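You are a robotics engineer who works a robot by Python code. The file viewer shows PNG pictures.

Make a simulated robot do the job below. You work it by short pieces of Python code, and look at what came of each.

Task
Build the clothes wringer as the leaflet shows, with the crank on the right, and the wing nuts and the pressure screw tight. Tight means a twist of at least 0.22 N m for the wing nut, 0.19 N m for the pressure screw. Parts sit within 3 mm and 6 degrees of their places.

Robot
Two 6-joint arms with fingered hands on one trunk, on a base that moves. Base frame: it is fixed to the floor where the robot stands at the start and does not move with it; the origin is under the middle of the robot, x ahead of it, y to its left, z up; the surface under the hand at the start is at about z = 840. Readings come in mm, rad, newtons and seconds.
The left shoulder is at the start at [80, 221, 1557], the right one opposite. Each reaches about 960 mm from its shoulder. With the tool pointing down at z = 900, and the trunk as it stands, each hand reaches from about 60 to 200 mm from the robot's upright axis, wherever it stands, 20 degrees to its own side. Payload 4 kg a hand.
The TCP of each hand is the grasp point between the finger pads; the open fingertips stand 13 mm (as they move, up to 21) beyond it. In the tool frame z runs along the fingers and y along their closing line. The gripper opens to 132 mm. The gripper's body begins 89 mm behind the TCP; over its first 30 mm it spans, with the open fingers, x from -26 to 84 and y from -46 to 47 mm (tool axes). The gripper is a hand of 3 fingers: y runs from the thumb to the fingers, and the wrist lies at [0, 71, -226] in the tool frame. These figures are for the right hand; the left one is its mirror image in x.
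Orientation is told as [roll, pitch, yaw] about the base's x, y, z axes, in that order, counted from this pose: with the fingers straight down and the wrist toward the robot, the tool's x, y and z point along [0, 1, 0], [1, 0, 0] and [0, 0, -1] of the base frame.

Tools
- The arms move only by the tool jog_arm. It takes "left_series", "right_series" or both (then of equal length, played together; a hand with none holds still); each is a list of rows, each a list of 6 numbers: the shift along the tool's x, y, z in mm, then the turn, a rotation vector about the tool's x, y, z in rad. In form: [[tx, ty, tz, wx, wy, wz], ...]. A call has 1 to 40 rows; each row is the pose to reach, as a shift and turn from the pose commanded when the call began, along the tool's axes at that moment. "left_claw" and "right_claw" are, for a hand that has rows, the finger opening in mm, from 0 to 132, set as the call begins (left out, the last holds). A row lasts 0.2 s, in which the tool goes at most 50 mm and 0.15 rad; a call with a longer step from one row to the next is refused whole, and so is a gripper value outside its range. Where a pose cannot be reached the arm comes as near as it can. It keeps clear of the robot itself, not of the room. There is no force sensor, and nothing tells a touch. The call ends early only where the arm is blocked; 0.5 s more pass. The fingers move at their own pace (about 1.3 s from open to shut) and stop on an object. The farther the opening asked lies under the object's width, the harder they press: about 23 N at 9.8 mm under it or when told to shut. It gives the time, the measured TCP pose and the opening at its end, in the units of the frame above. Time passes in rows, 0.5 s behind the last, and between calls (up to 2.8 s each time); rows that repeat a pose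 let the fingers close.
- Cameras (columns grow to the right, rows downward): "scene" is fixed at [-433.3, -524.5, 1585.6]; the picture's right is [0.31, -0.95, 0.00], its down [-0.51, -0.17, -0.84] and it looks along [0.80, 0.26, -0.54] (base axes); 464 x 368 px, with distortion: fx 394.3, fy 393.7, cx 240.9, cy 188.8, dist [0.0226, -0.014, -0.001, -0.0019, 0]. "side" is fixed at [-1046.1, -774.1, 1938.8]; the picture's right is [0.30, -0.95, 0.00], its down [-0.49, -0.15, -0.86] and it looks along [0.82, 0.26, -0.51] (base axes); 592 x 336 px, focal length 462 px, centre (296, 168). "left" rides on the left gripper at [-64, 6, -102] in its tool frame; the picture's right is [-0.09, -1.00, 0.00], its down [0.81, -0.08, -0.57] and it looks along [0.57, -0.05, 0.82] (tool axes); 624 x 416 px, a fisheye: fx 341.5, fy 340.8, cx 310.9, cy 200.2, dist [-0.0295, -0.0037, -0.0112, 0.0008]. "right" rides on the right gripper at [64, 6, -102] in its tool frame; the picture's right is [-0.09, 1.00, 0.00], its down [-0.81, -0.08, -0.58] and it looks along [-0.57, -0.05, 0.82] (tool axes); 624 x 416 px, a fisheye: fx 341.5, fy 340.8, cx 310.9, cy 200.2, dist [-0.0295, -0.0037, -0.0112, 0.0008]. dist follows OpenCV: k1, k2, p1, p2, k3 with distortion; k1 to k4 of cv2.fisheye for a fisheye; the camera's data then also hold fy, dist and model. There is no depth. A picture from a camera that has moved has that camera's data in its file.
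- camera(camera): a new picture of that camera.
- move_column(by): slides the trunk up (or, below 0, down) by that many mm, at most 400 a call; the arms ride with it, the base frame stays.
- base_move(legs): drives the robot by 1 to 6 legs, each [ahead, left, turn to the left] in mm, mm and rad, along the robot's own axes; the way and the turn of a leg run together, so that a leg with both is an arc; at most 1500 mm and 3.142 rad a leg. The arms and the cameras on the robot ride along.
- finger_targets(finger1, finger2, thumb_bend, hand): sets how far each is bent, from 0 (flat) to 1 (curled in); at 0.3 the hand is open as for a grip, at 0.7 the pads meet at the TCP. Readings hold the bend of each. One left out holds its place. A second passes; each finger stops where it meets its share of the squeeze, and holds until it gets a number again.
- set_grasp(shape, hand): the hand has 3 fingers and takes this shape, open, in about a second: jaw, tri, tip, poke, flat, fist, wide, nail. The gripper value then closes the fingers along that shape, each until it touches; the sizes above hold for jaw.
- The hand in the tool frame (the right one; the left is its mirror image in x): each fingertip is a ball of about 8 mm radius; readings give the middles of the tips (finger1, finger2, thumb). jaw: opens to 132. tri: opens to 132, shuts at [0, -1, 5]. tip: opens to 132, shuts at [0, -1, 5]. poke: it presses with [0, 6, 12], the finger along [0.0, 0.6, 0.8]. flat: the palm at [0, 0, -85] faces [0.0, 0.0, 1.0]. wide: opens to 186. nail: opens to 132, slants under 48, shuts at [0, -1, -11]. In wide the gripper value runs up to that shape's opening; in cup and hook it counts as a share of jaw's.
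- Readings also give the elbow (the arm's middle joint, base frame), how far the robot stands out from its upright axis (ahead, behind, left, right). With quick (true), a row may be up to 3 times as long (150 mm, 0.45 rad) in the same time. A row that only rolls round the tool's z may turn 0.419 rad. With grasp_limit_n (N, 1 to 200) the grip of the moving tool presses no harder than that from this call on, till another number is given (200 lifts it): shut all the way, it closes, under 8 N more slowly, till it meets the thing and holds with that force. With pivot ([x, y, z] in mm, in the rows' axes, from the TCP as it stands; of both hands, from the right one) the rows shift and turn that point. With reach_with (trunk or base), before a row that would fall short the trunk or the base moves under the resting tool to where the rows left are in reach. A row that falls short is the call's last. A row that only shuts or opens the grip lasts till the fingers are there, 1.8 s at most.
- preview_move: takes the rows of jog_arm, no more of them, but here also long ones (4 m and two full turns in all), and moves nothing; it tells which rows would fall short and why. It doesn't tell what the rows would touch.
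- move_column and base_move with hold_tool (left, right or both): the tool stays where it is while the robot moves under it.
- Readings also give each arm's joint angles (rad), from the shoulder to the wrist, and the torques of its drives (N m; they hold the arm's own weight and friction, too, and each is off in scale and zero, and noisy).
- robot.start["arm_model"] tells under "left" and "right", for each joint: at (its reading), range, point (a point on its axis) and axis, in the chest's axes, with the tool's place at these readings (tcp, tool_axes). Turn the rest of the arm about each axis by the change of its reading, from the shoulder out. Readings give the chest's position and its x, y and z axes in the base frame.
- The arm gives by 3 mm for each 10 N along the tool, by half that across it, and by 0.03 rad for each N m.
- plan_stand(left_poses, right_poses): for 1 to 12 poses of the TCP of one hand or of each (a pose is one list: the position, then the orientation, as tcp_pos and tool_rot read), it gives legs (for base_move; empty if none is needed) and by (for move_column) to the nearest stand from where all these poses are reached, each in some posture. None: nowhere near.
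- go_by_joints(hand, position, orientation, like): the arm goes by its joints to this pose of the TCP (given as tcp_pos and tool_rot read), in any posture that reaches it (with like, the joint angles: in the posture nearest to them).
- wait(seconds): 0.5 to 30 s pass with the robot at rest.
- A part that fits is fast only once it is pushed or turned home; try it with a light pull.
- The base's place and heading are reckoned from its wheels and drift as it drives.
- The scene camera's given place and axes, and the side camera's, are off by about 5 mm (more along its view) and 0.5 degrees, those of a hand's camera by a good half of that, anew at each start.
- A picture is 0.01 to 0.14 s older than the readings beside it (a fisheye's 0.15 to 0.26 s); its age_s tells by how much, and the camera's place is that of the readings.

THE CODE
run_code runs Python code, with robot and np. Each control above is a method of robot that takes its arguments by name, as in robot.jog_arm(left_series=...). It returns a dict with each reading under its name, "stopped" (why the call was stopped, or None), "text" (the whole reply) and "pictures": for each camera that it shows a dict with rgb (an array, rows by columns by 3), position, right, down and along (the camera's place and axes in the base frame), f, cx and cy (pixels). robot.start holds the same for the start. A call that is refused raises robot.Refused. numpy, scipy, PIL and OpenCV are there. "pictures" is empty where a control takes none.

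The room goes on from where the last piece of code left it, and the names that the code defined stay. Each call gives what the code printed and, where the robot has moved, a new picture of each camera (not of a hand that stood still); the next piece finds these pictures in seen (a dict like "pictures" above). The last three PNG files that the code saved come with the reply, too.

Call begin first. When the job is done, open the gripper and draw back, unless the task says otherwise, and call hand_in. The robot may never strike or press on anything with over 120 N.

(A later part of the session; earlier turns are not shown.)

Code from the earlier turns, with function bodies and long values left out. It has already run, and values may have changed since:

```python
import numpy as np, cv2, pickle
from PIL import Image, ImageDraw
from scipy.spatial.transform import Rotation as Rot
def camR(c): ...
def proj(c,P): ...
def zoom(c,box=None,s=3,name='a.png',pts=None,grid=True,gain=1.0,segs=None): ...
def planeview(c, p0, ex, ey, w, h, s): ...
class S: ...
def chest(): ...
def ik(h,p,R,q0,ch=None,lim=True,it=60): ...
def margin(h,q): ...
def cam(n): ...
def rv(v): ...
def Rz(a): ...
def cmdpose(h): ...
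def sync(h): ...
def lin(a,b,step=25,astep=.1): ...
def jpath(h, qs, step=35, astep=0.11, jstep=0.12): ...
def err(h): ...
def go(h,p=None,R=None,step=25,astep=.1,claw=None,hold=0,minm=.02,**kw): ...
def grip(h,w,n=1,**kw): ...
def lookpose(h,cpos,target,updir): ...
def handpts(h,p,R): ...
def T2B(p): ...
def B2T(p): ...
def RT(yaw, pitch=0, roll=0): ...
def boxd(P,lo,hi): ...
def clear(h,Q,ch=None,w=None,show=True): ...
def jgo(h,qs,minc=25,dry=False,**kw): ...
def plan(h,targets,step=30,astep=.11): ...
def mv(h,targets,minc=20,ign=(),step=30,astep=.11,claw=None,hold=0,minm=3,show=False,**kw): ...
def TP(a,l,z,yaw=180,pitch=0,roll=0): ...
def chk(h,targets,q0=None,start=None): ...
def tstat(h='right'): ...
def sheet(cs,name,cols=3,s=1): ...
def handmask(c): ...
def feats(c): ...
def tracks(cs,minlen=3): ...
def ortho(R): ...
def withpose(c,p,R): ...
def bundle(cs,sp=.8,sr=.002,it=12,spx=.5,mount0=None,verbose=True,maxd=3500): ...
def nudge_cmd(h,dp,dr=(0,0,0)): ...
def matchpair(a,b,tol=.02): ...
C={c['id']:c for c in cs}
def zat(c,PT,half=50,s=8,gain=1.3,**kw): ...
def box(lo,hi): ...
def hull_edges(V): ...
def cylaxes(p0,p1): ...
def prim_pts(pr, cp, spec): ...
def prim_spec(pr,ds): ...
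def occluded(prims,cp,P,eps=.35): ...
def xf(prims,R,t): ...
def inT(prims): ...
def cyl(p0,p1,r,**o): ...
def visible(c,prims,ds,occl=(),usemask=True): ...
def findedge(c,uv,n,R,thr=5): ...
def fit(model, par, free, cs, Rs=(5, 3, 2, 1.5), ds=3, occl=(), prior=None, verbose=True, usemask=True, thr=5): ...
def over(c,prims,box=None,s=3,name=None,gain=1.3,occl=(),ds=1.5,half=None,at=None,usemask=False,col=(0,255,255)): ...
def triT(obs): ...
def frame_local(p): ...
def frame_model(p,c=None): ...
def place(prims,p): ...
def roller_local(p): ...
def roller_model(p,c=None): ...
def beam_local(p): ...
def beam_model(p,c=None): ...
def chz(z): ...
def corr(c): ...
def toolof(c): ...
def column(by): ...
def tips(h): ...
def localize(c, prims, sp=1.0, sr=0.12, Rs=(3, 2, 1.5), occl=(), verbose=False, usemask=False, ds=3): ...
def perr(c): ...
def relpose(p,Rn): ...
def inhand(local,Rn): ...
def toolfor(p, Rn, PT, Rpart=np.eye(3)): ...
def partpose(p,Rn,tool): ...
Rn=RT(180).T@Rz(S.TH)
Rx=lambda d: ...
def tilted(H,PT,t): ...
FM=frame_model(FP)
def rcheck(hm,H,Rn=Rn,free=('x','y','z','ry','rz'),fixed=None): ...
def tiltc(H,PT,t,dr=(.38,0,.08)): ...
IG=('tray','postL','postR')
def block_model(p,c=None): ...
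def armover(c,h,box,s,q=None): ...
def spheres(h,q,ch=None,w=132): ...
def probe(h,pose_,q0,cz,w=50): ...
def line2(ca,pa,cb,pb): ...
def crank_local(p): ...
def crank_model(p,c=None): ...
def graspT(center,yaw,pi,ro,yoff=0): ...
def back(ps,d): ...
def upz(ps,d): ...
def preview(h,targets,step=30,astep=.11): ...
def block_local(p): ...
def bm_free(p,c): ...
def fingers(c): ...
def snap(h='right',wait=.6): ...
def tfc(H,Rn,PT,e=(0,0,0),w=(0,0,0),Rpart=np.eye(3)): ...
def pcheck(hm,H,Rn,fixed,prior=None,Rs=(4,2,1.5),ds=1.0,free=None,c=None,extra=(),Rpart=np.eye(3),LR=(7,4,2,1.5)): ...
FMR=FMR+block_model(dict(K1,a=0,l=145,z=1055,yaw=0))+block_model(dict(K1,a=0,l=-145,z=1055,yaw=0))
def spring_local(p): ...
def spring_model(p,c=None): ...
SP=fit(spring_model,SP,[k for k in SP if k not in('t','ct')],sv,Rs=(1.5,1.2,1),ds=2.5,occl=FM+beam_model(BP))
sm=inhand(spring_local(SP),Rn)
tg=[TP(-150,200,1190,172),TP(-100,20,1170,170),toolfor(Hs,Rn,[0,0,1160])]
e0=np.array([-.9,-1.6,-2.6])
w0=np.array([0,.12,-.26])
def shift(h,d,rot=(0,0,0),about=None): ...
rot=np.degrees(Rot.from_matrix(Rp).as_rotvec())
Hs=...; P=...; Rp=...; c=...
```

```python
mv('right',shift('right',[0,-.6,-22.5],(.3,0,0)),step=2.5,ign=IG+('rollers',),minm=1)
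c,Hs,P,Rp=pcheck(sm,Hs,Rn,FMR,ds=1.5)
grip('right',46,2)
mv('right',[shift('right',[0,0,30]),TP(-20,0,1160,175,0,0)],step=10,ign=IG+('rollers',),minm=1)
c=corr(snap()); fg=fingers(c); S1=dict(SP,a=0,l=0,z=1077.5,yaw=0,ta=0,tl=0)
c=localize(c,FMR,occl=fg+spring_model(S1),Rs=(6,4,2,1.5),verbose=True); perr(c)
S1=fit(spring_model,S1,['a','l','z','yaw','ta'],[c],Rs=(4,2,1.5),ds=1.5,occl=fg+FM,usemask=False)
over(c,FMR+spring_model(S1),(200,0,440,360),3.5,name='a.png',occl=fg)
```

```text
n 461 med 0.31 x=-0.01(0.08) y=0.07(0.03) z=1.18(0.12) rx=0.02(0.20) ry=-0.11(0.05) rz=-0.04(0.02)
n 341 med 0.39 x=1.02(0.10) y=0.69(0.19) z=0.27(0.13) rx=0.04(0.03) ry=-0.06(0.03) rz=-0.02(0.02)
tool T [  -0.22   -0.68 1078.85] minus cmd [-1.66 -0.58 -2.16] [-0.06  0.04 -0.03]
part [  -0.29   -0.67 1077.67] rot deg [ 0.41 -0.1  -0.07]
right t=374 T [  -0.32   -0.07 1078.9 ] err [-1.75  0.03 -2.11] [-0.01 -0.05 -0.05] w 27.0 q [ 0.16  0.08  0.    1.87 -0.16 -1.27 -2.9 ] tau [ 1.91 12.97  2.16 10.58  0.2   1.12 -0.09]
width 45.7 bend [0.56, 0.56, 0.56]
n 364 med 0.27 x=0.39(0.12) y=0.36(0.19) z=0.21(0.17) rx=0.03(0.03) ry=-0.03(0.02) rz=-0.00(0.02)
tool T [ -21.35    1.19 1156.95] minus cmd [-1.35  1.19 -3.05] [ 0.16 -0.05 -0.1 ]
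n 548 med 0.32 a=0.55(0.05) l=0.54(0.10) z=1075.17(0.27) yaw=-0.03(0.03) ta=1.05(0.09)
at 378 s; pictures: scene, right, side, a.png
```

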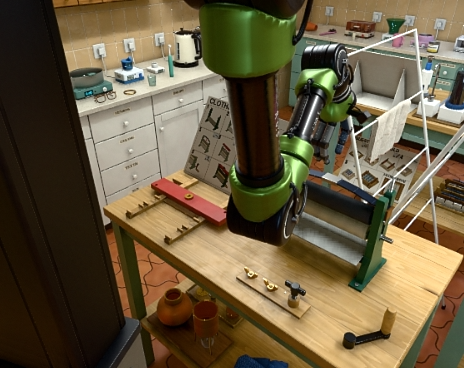

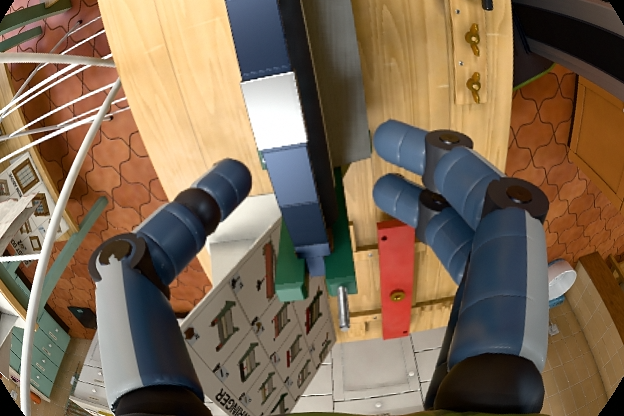

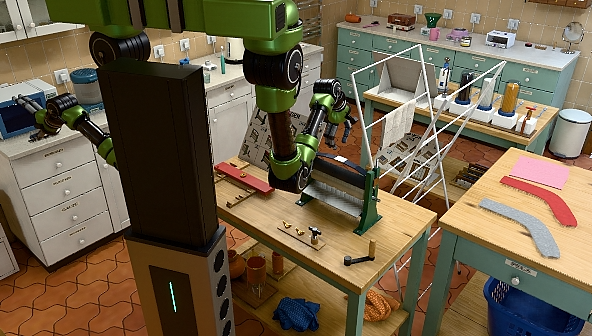

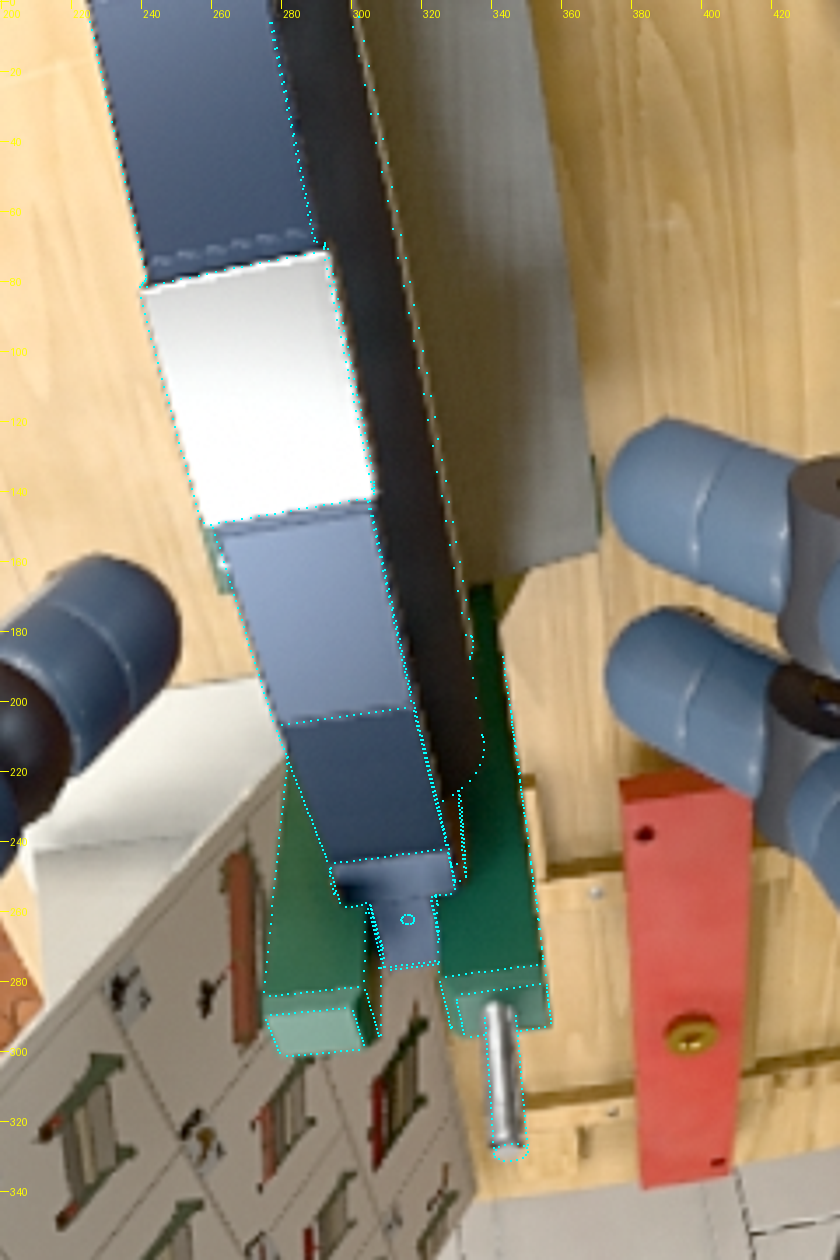

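```python
S1.update(z=1076.8,ta=0,a=.3,l=.2); FMS=FMR+spring_model(S1)
S.obs['rollers']=([-24,-186,945],[24,158,1078])
S.obs['parts']=([-275,275,839],[-2,615,879])
def lookT(h,cp,tg,up=(0,0,1)): return lookpose(h,T2B(cp),T2B(tg),Rz(S.TH)@np.array(up,float))
cands=[([-120,380,1100],[0,100,1100]),([-60,360,1080],[0,145,1120]),([-230,260,1120],[0,60,1060]),([-280,150,1110],[0,0,1080]),([-150,330,1230],[0,80,1050])]
for cp,tg in cands:
    for up in ((0,0,1),(0,0,-1),(-1,0,.01),(1,0,.01)):
        p,R=lookT('left',cp,tg,up); best=None
        for q0 in ([0,0,0,1.5,0,-1,0],[0,0,0,1.5,1.3,-1,0],[0,0,0,1.5,-1.3,-1,0],[0,0,0,1.5,1,1,0],[0,0,0,1.5,-1,1,0]):
            q,e1,e2=ik('left',p,R,q0,it=40)
            if e1<1 and e2<.01 and (best is None or margin('left',q)>margin('left',best)): best=q
        if best is not None:
            cl=clear('left',[best],w=132,show=False); print(cp,up,B2T(p),best,{k:int(v) for k,v in cl.items() if v<60})
```

```text
[-120, 380, 1100] (0, 0, -1) [ -72.53  269.34 1093.91] [-0.16  0.16  0.    1.51 -2.27  0.81  0.11] {'lim': 59}
[-120, 380, 1100] (1, 0, 0.01) [ -66.97  271.72 1100.1 ] [-0.18  0.2   0.    0.87 -0.63  1.45 -2.53] {'lim': 46}
[-60, 360, 1080] (0, 0, -1) [ -27.82  244.81 1095.25] [-0.17  0.35  0.    1.15 -1.88  0.82 -0.19] {}
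[-230, 260, 1120] (0, 0, 1) [-139.99  181.68 1102.71] [-0.24  0.23  0.    0.79 -1.37  1.74  2.27] {'lim': 26}
[-230, 260, 1120] (0, 0, -1) [-141.71  183.28 1090.77] [-0.62 -0.11  0.    1.91 -0.39 -0.83 -1.77] {}
[-230, 260, 1120] (-1, 0, 0.01) [-144.94  178.15 1095.49] [-0.26  0.17  0.    1.52  0.59 -1.53 -1.55] {'lim': 48}
[-230, 260, 1120] (1, 0, 0.01) [-136.76  186.76 1098.16] [-0.63 -0.13  0.    1.3  -0.19  1.03  2.87] {'lim': 12}
[-280, 150, 1110] (0, 0, 1) [-173.84   93.09 1104.74] [-0.58  0.05  0.    0.96 -1.01  1.35  2.02] {}
[-280, 150, 1110] (0, 0, -1) [-174.82   93.69 1092.62] [-1.01 -0.12  0.    1.88 -0.91 -1.1  -1.07] {'other': 56}
[-280, 150, 1110] (-1, 0, 0.01) [-177.25   88.14 1097.72] [-0.5  -0.06  0.    1.73  0.56 -1.2  -1.18] {}
[-280, 150, 1110] (1, 0, 0.01) [-171.41   98.59 1099.88] [-1.12 -0.02  0.    1.14  0.45  1.26  2.21] {}
[-150, 330, 1230] (0, 0, -1) [ -98.9   244.9  1161.56] [-0.44  0.21  0.    1.88 -0.05 -1.28 -2.52] {'lim': 48}
[-150, 330, 1230] (-1, 0, 0.01) [-102.76  239.97 1165.2 ] [-0.27  0.57  0.    1.3   0.26 -1.96 -1.79] {'lim': 4}
[-150, 330, 1230] (1, 0, 0.01) [ -91.81  244.25 1168.38] [-0.2  -0.05  0.    1.64  1.88 -1.07  0.78] {}
at 378 s; pictures: none, as the robot has not moved
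```

```python
LVW=[([-170,340,1220],[0,80,1050],(-.3,0,-1)),([-130,380,1100],[0,100,1090],(-.7,0,-1)),([-60,360,1085],[0,145,1110],(-.9,0,-1)),([-230,270,1130],[0,60,1060],(-1,0,-.2)),([-280,170,1090],[0,0,1060],(-.2,-.2,-1))]
q=np.array([-0.44,0.21,0,1.88,-0.05,-1.28,-2.3]); LQ=[]
for cp,tg,up in LVW:
    p,R=lookT('left',cp,tg,up); q,e1,e2=ik('left',p,R,q); LQ.append(q); cl=clear('left',[q],w=132,show=False); print(q,round(e1,1),{k:int(v) for k,v in cl.items() if v<60})
QPARK=[1.4,-0.1,0,2.2,0,-1.3,0]; QMID=[0.4,-0.05,0,2.15,0,-1.3,-1.6]
sync('left'); ps,Q=jgo('left',[QMID]+LQ,dry=True)
```

```text
[-0.38  0.24  0.    1.86 -0.   -1.44 -2.34] 0.0 {'lim': 56}
[-0.14  0.34  0.    1.33  0.67 -1.2  -2.55] 0.0 {'lim': 44}
[-0.17  0.72  0.    0.61  0.91 -1.18 -2.8 ] 0.0 {'lim': 19}
[-0.3   0.14  0.    1.66  0.4  -1.49 -1.65] 0.0 {'lim': 51}
[-0.85 -0.15  0.    1.89 -0.56 -0.99 -1.17] 0.0 {}
{'table': 159, 'parts': 137, 'postL': 56, 'postR': 240, 'tray': 115, 'rollers': 55, 'rack': 246, 'screw': 177, 'nuts': 178, 'crank': 324, 'table2': 630, 'leaf': 82, 'other': 98, 'lim': 19}
at 378 s; pictures: none, as the robot has not moved
```

```python
Lp=[]
for k,q in enumerate(LQ):
    jgo('left',([QMID] if k==0 else [])+[q]); Lp.append(snap('left'))
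    if not S.ok: break
sheet([zoom(np.ascontiguousarray(c['rgb'][::-1,::-1]),None,1,None,grid=False) for c in Lp],'a.png',3)
sheet([over(corr(c),FMS,s=1,occl=fingers(corr(c))) for c in Lp],'b.png',3)
```

```text
{'table': 292, 'parts': 252, 'postL': 132, 'postR': 355, 'tray': 258, 'rollers': 143, 'rack': 343, 'screw': 346, 'nuts': 302, 'crank': 501, 'table2': 747, 'leaf': 209, 'other': 170, 'lim': 35}
{'table': 205, 'parts': 165, 'postL': 117, 'postR': 353, 'tray': 192, 'rollers': 115, 'rack': 308, 'screw': 333, 'nuts': 274, 'crank': 495, 'table2': 712, 'leaf': 136, 'other': 174, 'lim': 44}
{'table': 193, 'parts': 154, 'postL': 79, 'postR': 356, 'tray': 156, 'rollers': 78, 'rack': 244, 'screw': 342, 'nuts': 277, 'crank': 513, 'table2': 656, 'leaf': 80, 'other': 192, 'lim': 19}
{'table': 178, 'parts': 143, 'postL': 56, 'postR': 299, 'tray': 121, 'rollers': 55, 'rack': 258, 'screw': 287, 'nuts': 209, 'crank': 446, 'table2': 649, 'leaf': 91, 'other': 119, 'lim': 32}
{'table': 160, 'parts': 137, 'postL': 94, 'postR': 238, 'tray': 114, 'rollers': 101, 'rack': 410, 'screw': 175, 'nuts': 178, 'crank': 322, 'table2': 628, 'leaf': 208, 'other': 99, 'lim': 56}
at 399 s; pictures: scene, left, side, a.png, b.png
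```

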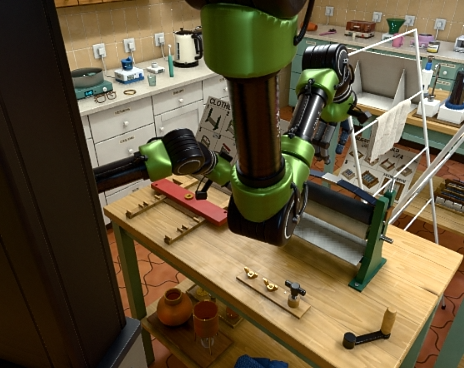

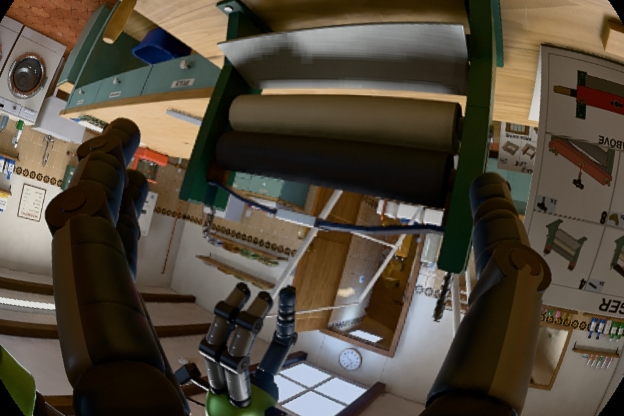

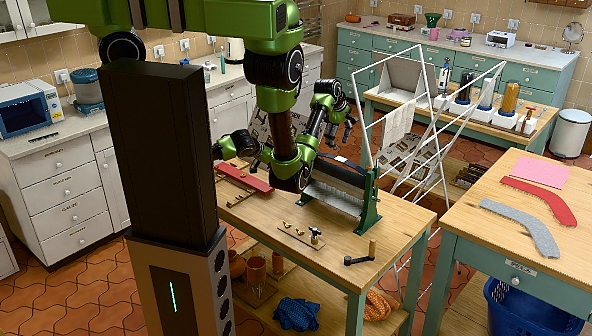

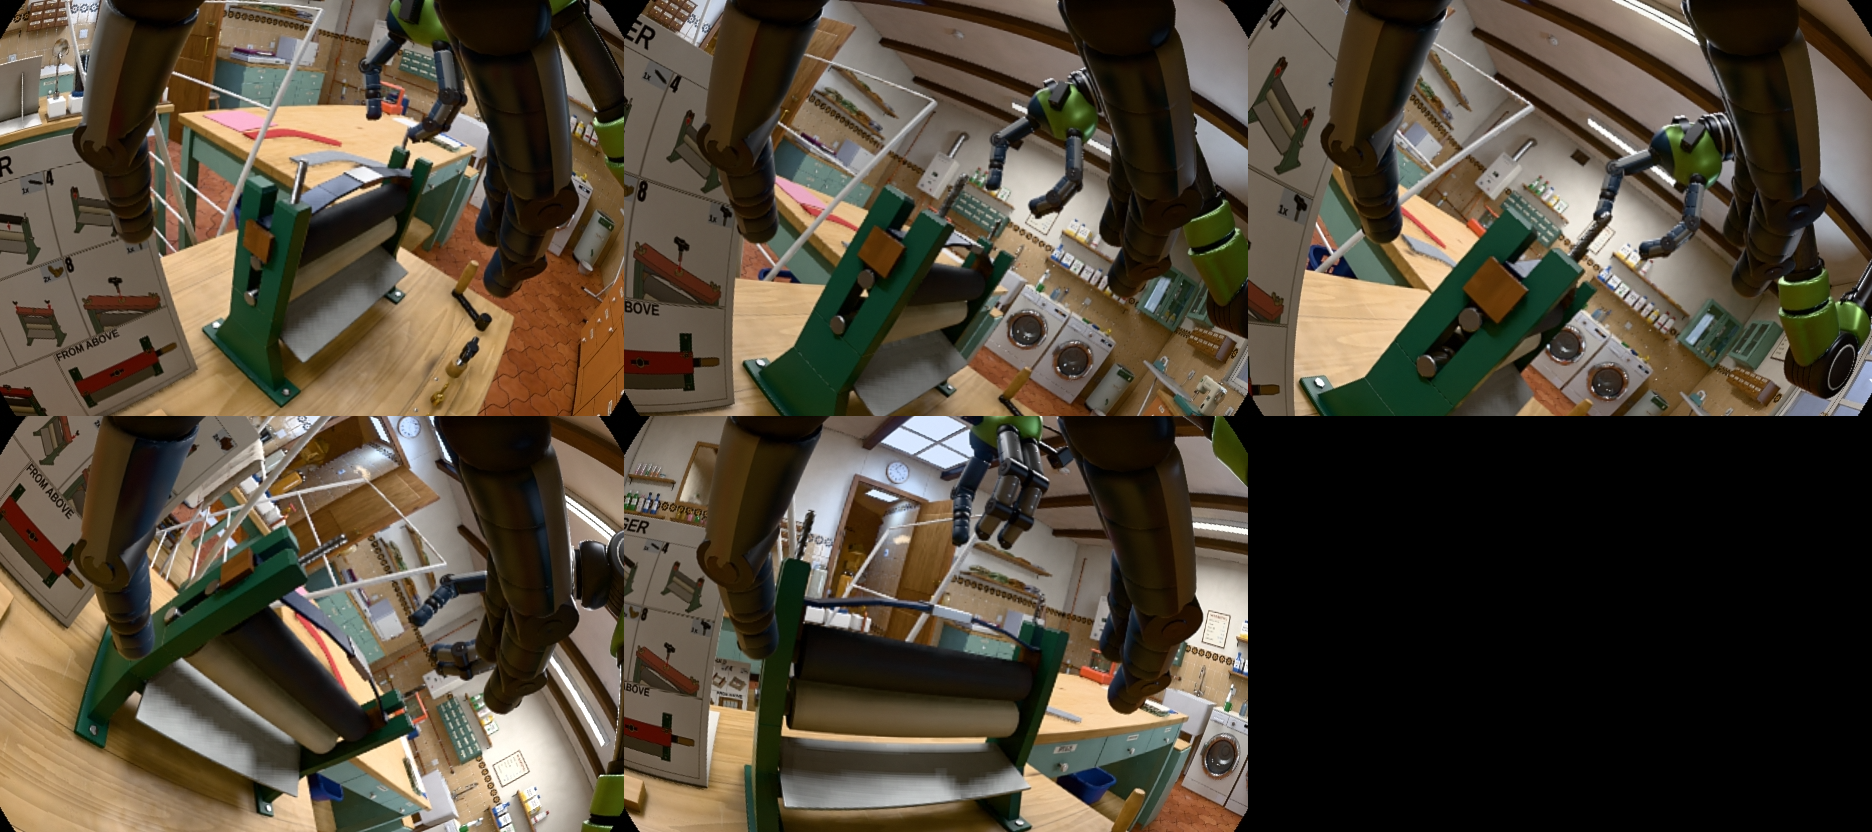

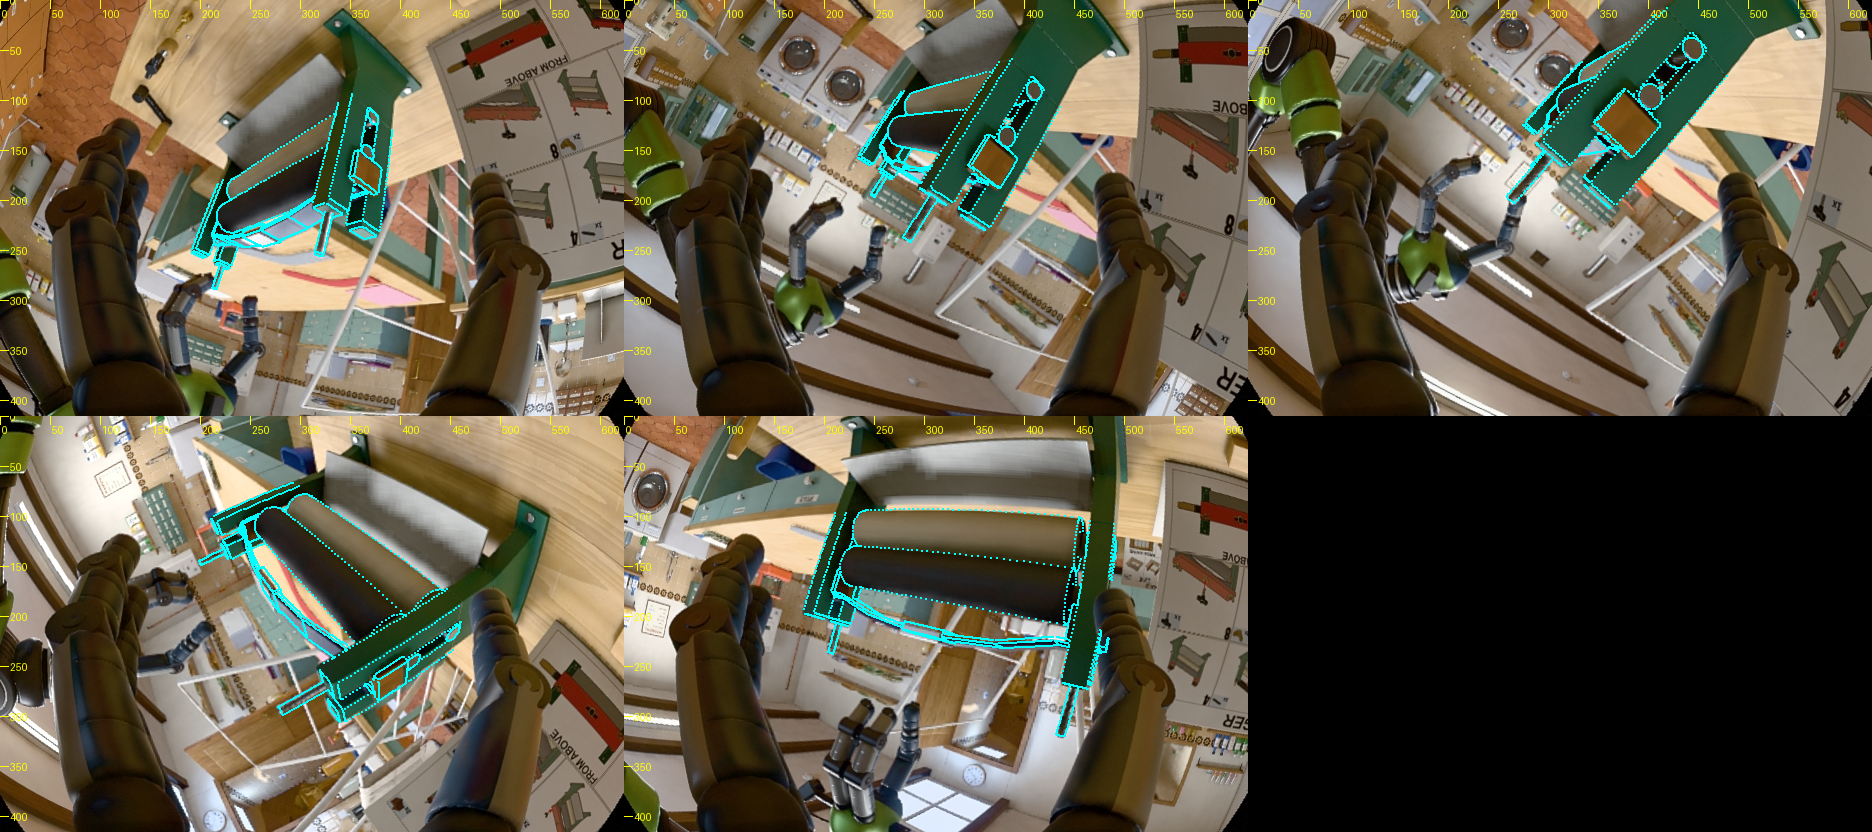

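```python
import os,glob,inspect
fs=sorted(glob.glob('/workdir/runs/start0/lib*.py'),key=lambda f:os.path.getmtime(f))
print([(os.path.basename(f),os.path.getsize(f)) for f in fs])
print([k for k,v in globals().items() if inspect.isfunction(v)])
```

```text
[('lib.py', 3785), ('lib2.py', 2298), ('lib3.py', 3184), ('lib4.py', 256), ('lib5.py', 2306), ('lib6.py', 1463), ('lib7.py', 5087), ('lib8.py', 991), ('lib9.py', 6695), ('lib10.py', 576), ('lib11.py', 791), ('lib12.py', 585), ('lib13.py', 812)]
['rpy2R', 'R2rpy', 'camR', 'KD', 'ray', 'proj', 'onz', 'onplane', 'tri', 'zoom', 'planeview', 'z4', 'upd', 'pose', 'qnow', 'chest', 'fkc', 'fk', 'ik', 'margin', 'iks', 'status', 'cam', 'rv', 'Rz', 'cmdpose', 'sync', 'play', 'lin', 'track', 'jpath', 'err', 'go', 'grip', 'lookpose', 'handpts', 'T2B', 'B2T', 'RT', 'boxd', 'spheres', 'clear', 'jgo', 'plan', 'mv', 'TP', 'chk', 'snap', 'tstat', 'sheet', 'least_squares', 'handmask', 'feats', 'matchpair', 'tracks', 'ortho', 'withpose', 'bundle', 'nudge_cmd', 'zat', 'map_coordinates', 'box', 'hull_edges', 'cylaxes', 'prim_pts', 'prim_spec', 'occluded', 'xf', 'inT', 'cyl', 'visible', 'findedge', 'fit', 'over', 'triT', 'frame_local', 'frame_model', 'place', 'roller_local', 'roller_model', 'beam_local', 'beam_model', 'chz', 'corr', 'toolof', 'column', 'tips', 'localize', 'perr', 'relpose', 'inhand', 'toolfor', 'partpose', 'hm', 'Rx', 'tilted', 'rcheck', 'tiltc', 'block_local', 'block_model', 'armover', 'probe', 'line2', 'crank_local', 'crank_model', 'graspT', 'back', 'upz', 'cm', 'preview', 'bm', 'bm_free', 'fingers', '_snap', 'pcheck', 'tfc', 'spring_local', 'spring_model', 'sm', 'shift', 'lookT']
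at 399 s; pictures: none, as the robot has not moved
```

```python
c=cam('scene'); zoom(c,None,3,'a.png',grid=False)
c=cam('side'); zoom(c,(150,60,480,300),4,'b.png',grid=False)
print(list(C.keys()) if isinstance(C,dict) else len(C)); print(sorted(S.pics.keys()))
print(sorted(glob.glob('*.png')))
print(S.leaf)
tstat('right'); tstat('left'); print(chest())
```

```text
[1, 2, 3, 4, 5, 6, 7, 8, 9, 10, 11, 12, 13, 14, 15, 16, 17, 18, 19]
[1, 2, 3, 4, 5, 6, 7, 8, 9, 10, 11, 12, 13, 14, 15, 16, 17, 18, 19, 20, 21, 22, 23, 24, 25, 26, 27, 28, 29, 30, 31, 32, 33, 34, 35, 36, 37, 38, 39, 40, 41, 42, 43, 44, 45, 46, 47, 48, 49, 50, 51, 52, 53, 54, 55, 56, 57, 58, 59, 60, 61, 62, 63, 64, 65, 66, 67, 68, 69, 70, 71, 72, 73, 74, 75, 76, 77, 78, 79, 80, 81, 82, 83, 84, 85, 86, 87, 88]
['a.png', 'b.png', 'c.png']
(array([100.88, 412.  , 970.  ]), array([-0.01, -1.  ,  0.  ]), array([ 0.5 , -0.01,  0.87]), array([-0.87,  0.01,  0.5 ]))
right t=398 T [ -21.5     0.03 1156.6 ] err [-1.5   0.03 -3.4 ] [ 0.1  -0.12 -0.18] w 45.7 q [ 0.13  0.12  0.    2.07 -0.23 -1.52 -2.84] tau [ 1.91 11.56  2.31  9.22  0.18  0.93 -0.07]
left t=398 T [-177.09  106.62 1070.2 ] err [ 0.6   0.75 -1.85] [0.17 0.1  0.03] w 132.1 q [-0.85 -0.15  0.    1.89 -0.57 -0.99 -1.17] tau [ 0.07  6.54  0.98  9.16 -0.39  0.46  0.02]
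(array([ -79.6, -168.8, 1583.5]), array([[ 1.,  0.,  0.],
       [-0.,  1., -0.],
       [-0.,  0.,  1.]]))
at 399 s; pictures: a.png, b.png
```

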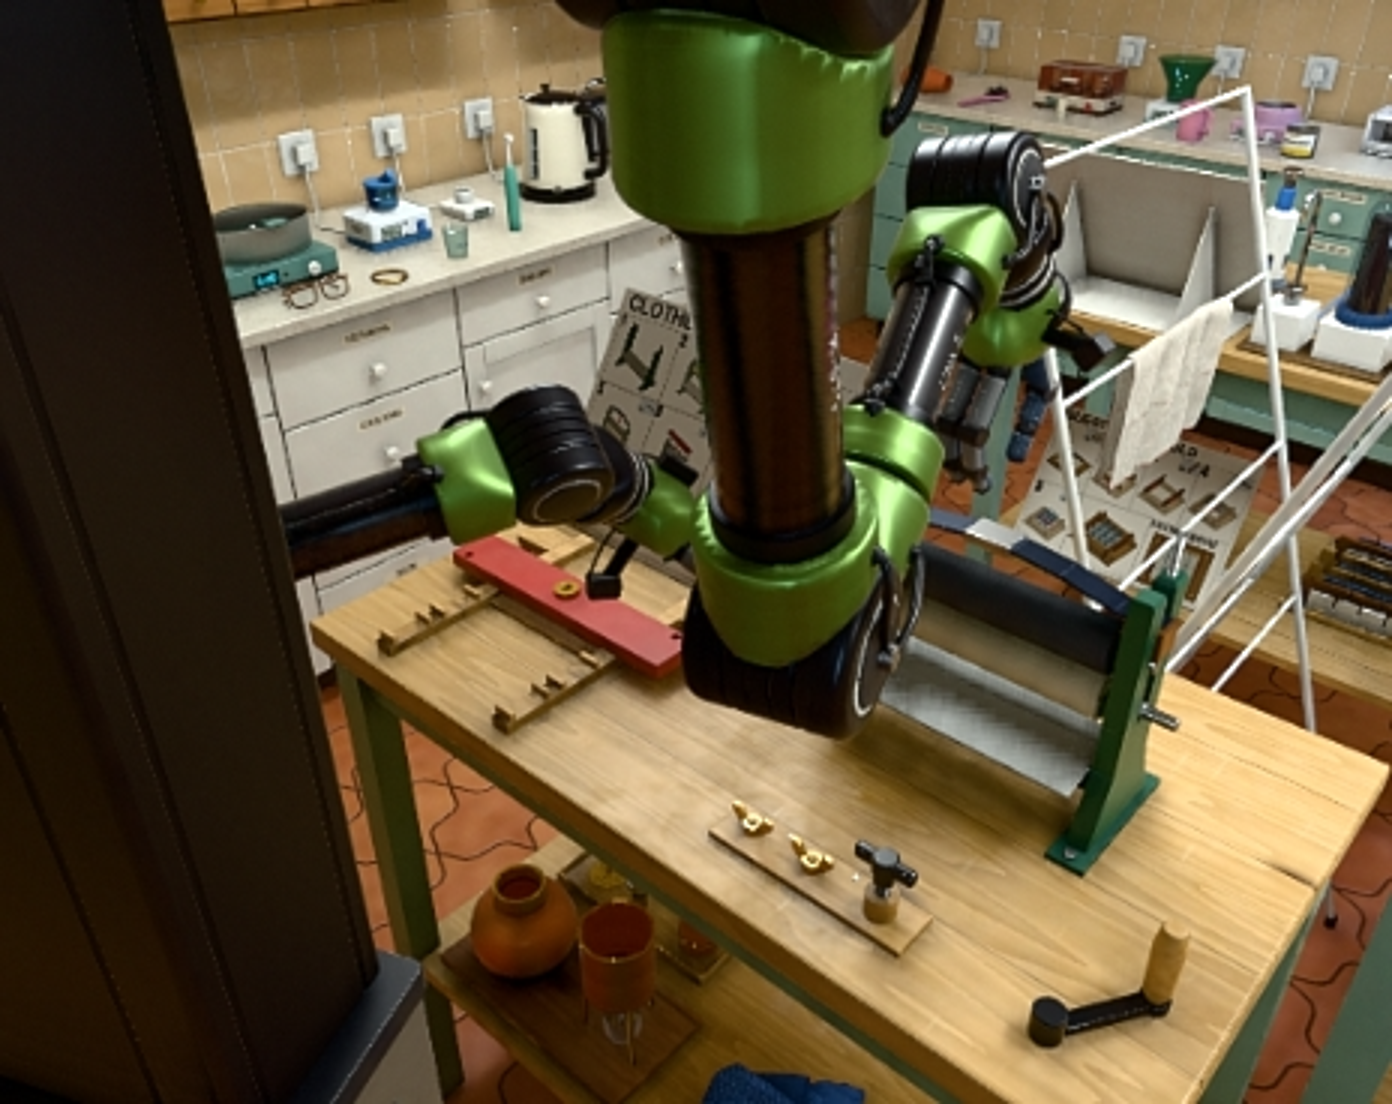

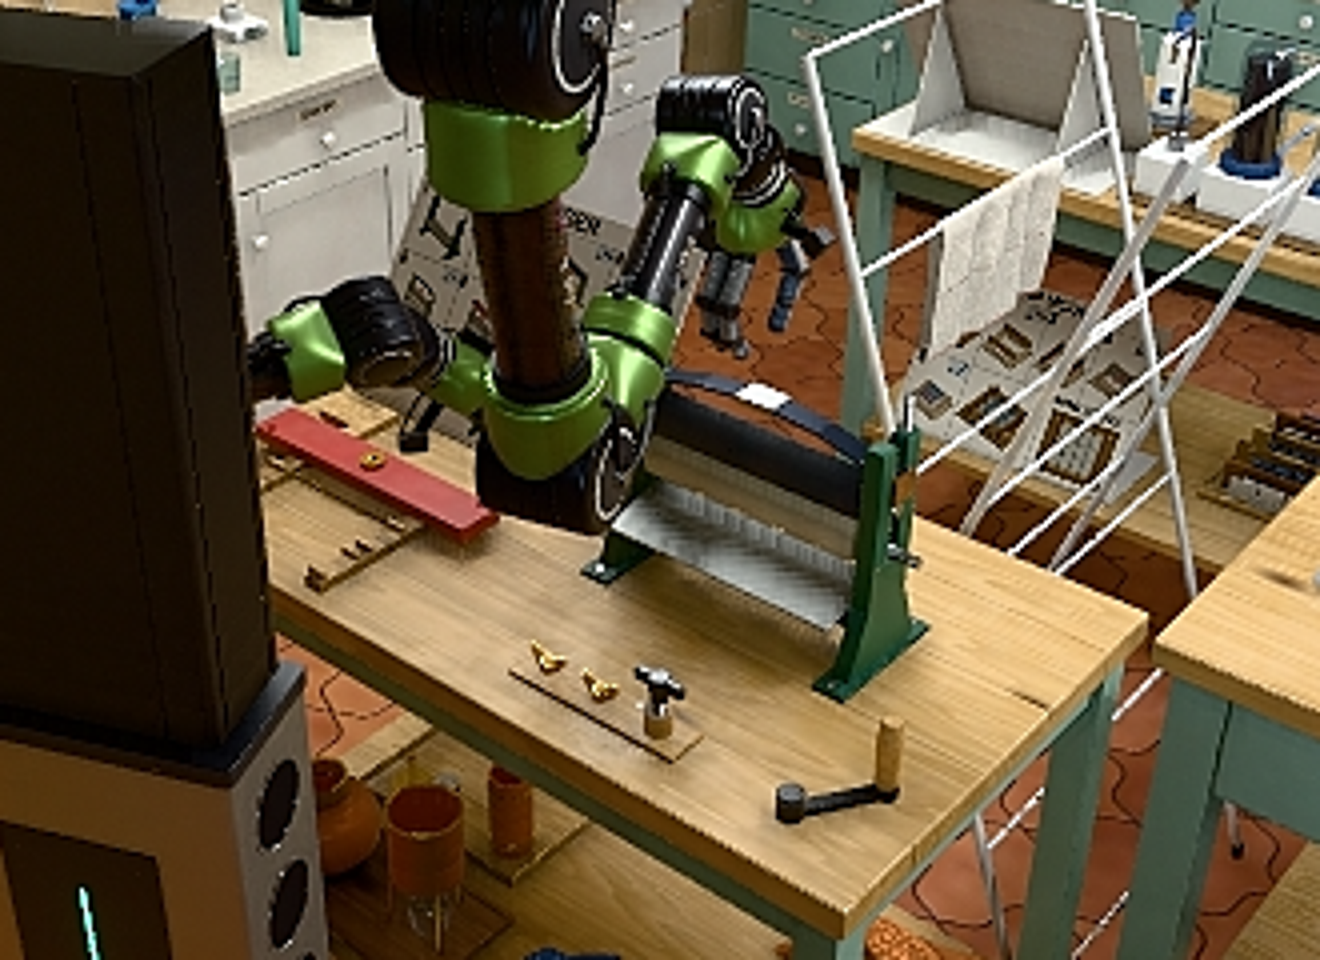

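```python
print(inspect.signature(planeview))
p0=T2B(S.leaf[0]); Rb=Rz(S.TH); ex=Rb@S.leaf[1]; ey=Rb@S.leaf[2]
best=[]
for i,c in S.pics.items():
    P=np.array([p0+ex*u+ey*v for u in(-200,0,200) for v in (-140,0,140)])
    d=(P-c['position'])@camR(c)[:,2]
    uv=proj(c,P); ok=(d>0)&(uv[:,0]>0)&(uv[:,0]<624)&(uv[:,1]>0)&(uv[:,1]<416)
    if ok.sum()>=6: best.append((i,ok.sum(),round(np.linalg.norm(c['position']-p0))))
print(best)
```

```text
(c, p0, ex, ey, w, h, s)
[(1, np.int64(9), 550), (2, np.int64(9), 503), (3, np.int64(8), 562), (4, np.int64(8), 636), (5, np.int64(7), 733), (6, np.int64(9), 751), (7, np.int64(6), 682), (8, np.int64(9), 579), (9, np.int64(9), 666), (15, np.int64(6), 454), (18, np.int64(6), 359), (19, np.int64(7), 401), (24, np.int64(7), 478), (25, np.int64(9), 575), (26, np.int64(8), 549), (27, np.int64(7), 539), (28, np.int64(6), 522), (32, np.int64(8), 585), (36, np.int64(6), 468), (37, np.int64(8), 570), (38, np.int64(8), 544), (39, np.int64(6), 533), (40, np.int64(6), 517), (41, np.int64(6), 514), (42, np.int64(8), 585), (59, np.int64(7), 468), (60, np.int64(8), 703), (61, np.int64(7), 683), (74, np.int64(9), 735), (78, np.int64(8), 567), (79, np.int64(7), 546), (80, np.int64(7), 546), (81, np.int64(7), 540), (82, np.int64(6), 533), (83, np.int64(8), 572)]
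at 399 s; pictures: none, as the robot has not moved
```

```python
def rect(c,s=3.5):
    u,v=np.meshgrid(np.arange(-215,215,1/s),np.arange(160,-155,-1/s))
    P=p0+u.reshape(-1,1)*ex+v.reshape(-1,1)*ey
    uv=proj(c,P).astype(np.float32)
    return cv2.remap(c['rgb'],uv[:,0].reshape(u.shape),uv[:,1].reshape(u.shape),cv2.INTER_CUBIC)
for i,n in zip((18,19,2),'abc'):
    Image.fromarray(rect(C[i])).save(n+'.png')
```

```text
at 399 s; pictures: a.png, b.png, c.png
```

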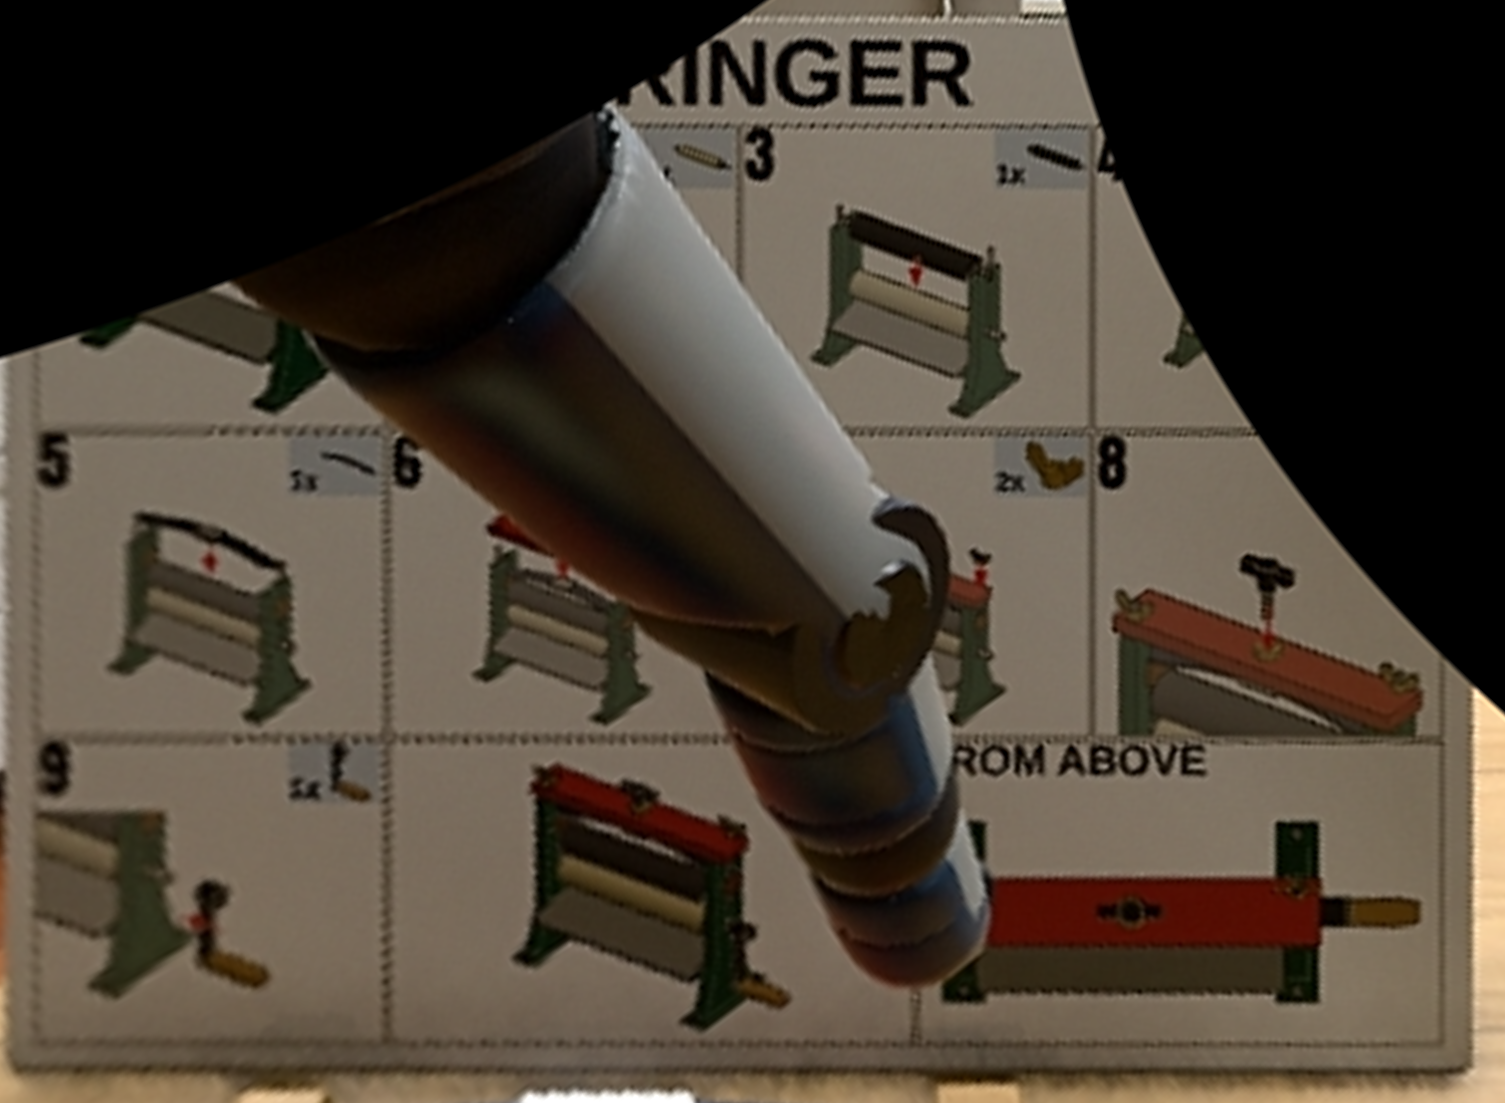

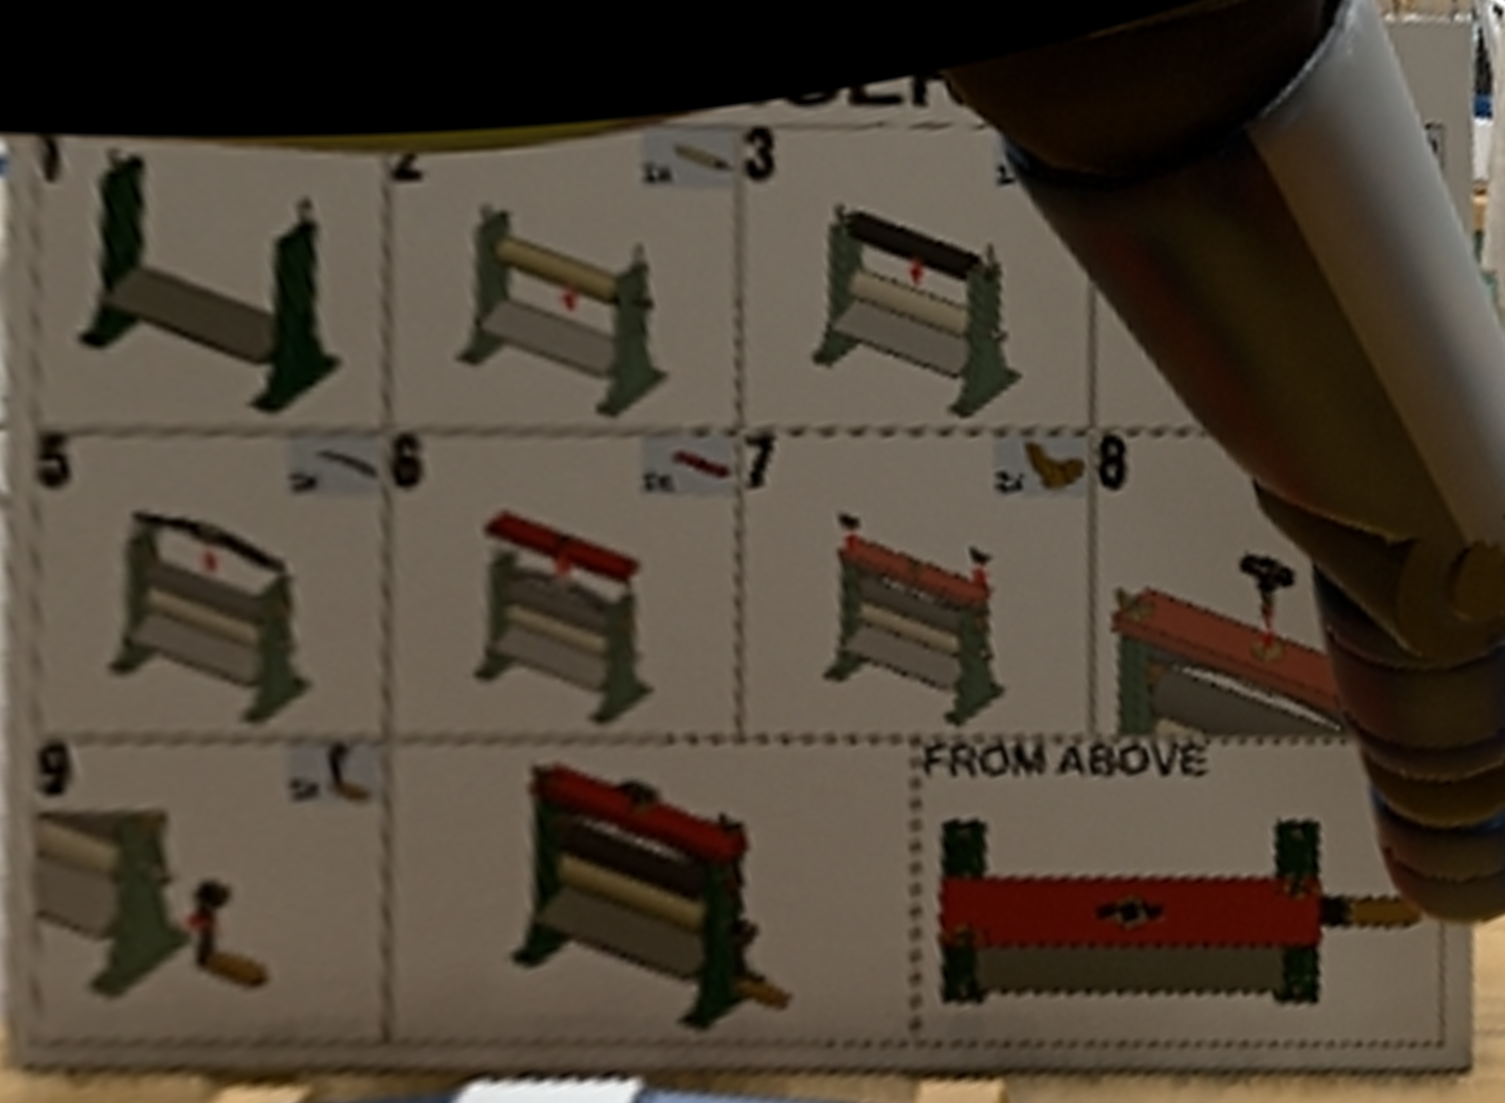

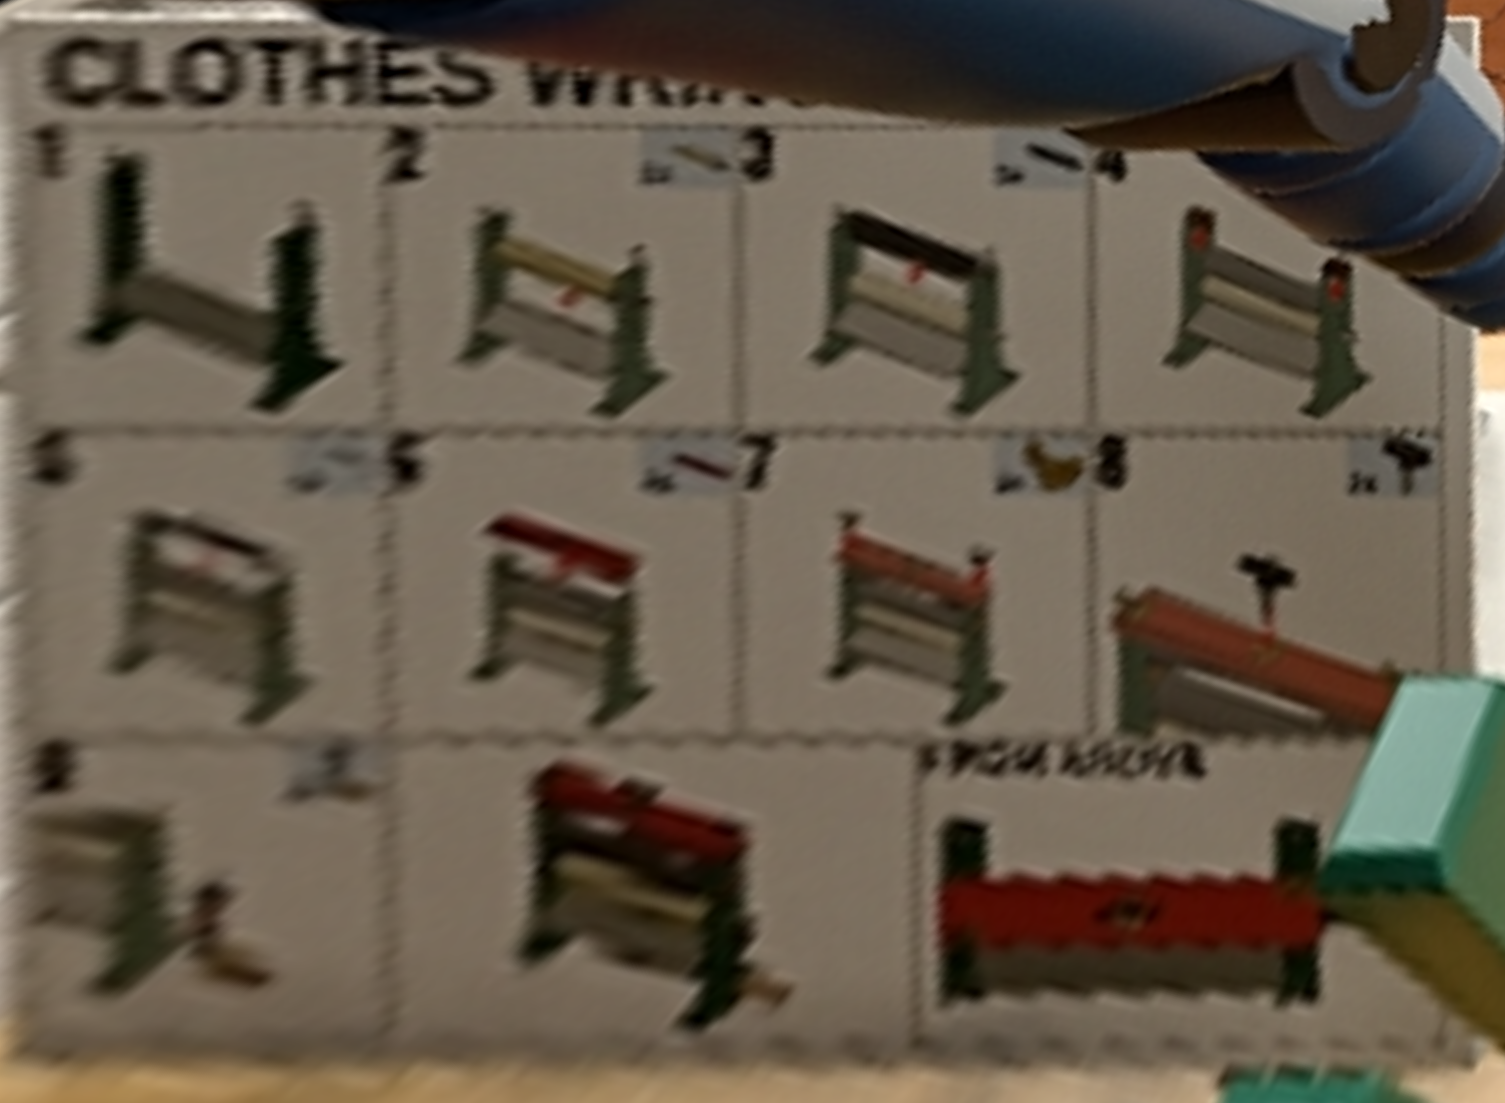

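```python
print(LQ,QMID,QPARK)
jgo('left',[QMID,QPARK],dry=True)
for c in Lp:
    cc=corr(c); c2=localize(cc,FMS,sp=4,sr=.5,Rs=(6,4,2,1.5),verbose=True,ds=2,occl=fingers(cc))
    R=ortho(camR(c)); print('   mount',R.T@(c2['position']-c['position']),np.degrees(Rot.from_matrix(R.T@camR(c2)).as_rotvec()))
print(S.mount['right'][:3],np.degrees(S.mount['right'][3:]))
```

```text
[array([-0.38,  0.24,  0.  ,  1.86, -0.  , -1.44, -2.34]), array([-0.14,  0.34,  0.  ,  1.33,  0.67, -1.2 , -2.55]), array([-0.17,  0.72,  0.  ,  0.61,  0.91, -1.18, -2.8 ]), array([-0.3 ,  0.14,  0.  ,  1.66,  0.4 , -1.49, -1.65]), array([-0.85, -0.15,  0.  ,  1.89, -0.56, -0.99, -1.17])] [0.4, -0.05, 0, 2.15, 0, -1.3, -1.6] [1.4, -0.1, 0, 2.2, 0, -1.3, 0]
{'table': 211, 'parts': 182, 'postL': 95, 'postR': 248, 'tray': 150, 'rollers': 101, 'rack': 399, 'screw': 194, 'nuts': 200, 'crank': 347, 'table2': 639, 'leaf': 227, 'other': 102, 'lim': 36}
n 1420 med 0.39 x=0.86(0.24) y=-2.46(0.14) z=-1.32(0.24) rx=0.36(0.02) ry=-0.04(0.04) rz=0.12(0.02)
   mount [-0.62 -0.09  2.85] [0.22 0.28 0.14]
n 1271 med 0.42 x=0.80(0.18) y=-0.56(0.17) z=-1.94(0.14) rx=0.04(0.02) ry=-0.01(0.04) rz=0.19(0.02)
   mount [ 1.42 -1.36  0.91] [-0.08  0.18  0.02]
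n 921 med 0.4 x=-0.03(0.10) y=-0.48(0.16) z=-0.91(0.11) rx=0.18(0.02) ry=-0.08(0.03) rz=0.14(0.02)
   mount [ 0.52 -0.82  0.35] [0.03 0.2  0.14]
n 1370 med 0.48 x=1.36(0.25) y=0.59(0.08) z=-3.16(0.21) rx=0.12(0.02) ry=-0.23(0.05) rz=0.08(0.03)
   mount [ 3.23 -0.2   1.31] [-0.16 -0.01  0.22]
n 1316 med 0.47 x=2.20(0.28) y=0.54(0.19) z=-2.10(0.29) rx=0.05(0.02) ry=-0.05(0.06) rz=-0.06(0.05)
   mount [ 2.05 -1.45  1.8 ] [-0.01 -0.05  0.08]
[-0.54  0.27 -1.99] [-0.12  0.15 -0.21]
at 399 s; pictures: none, as the robot has not moved
```

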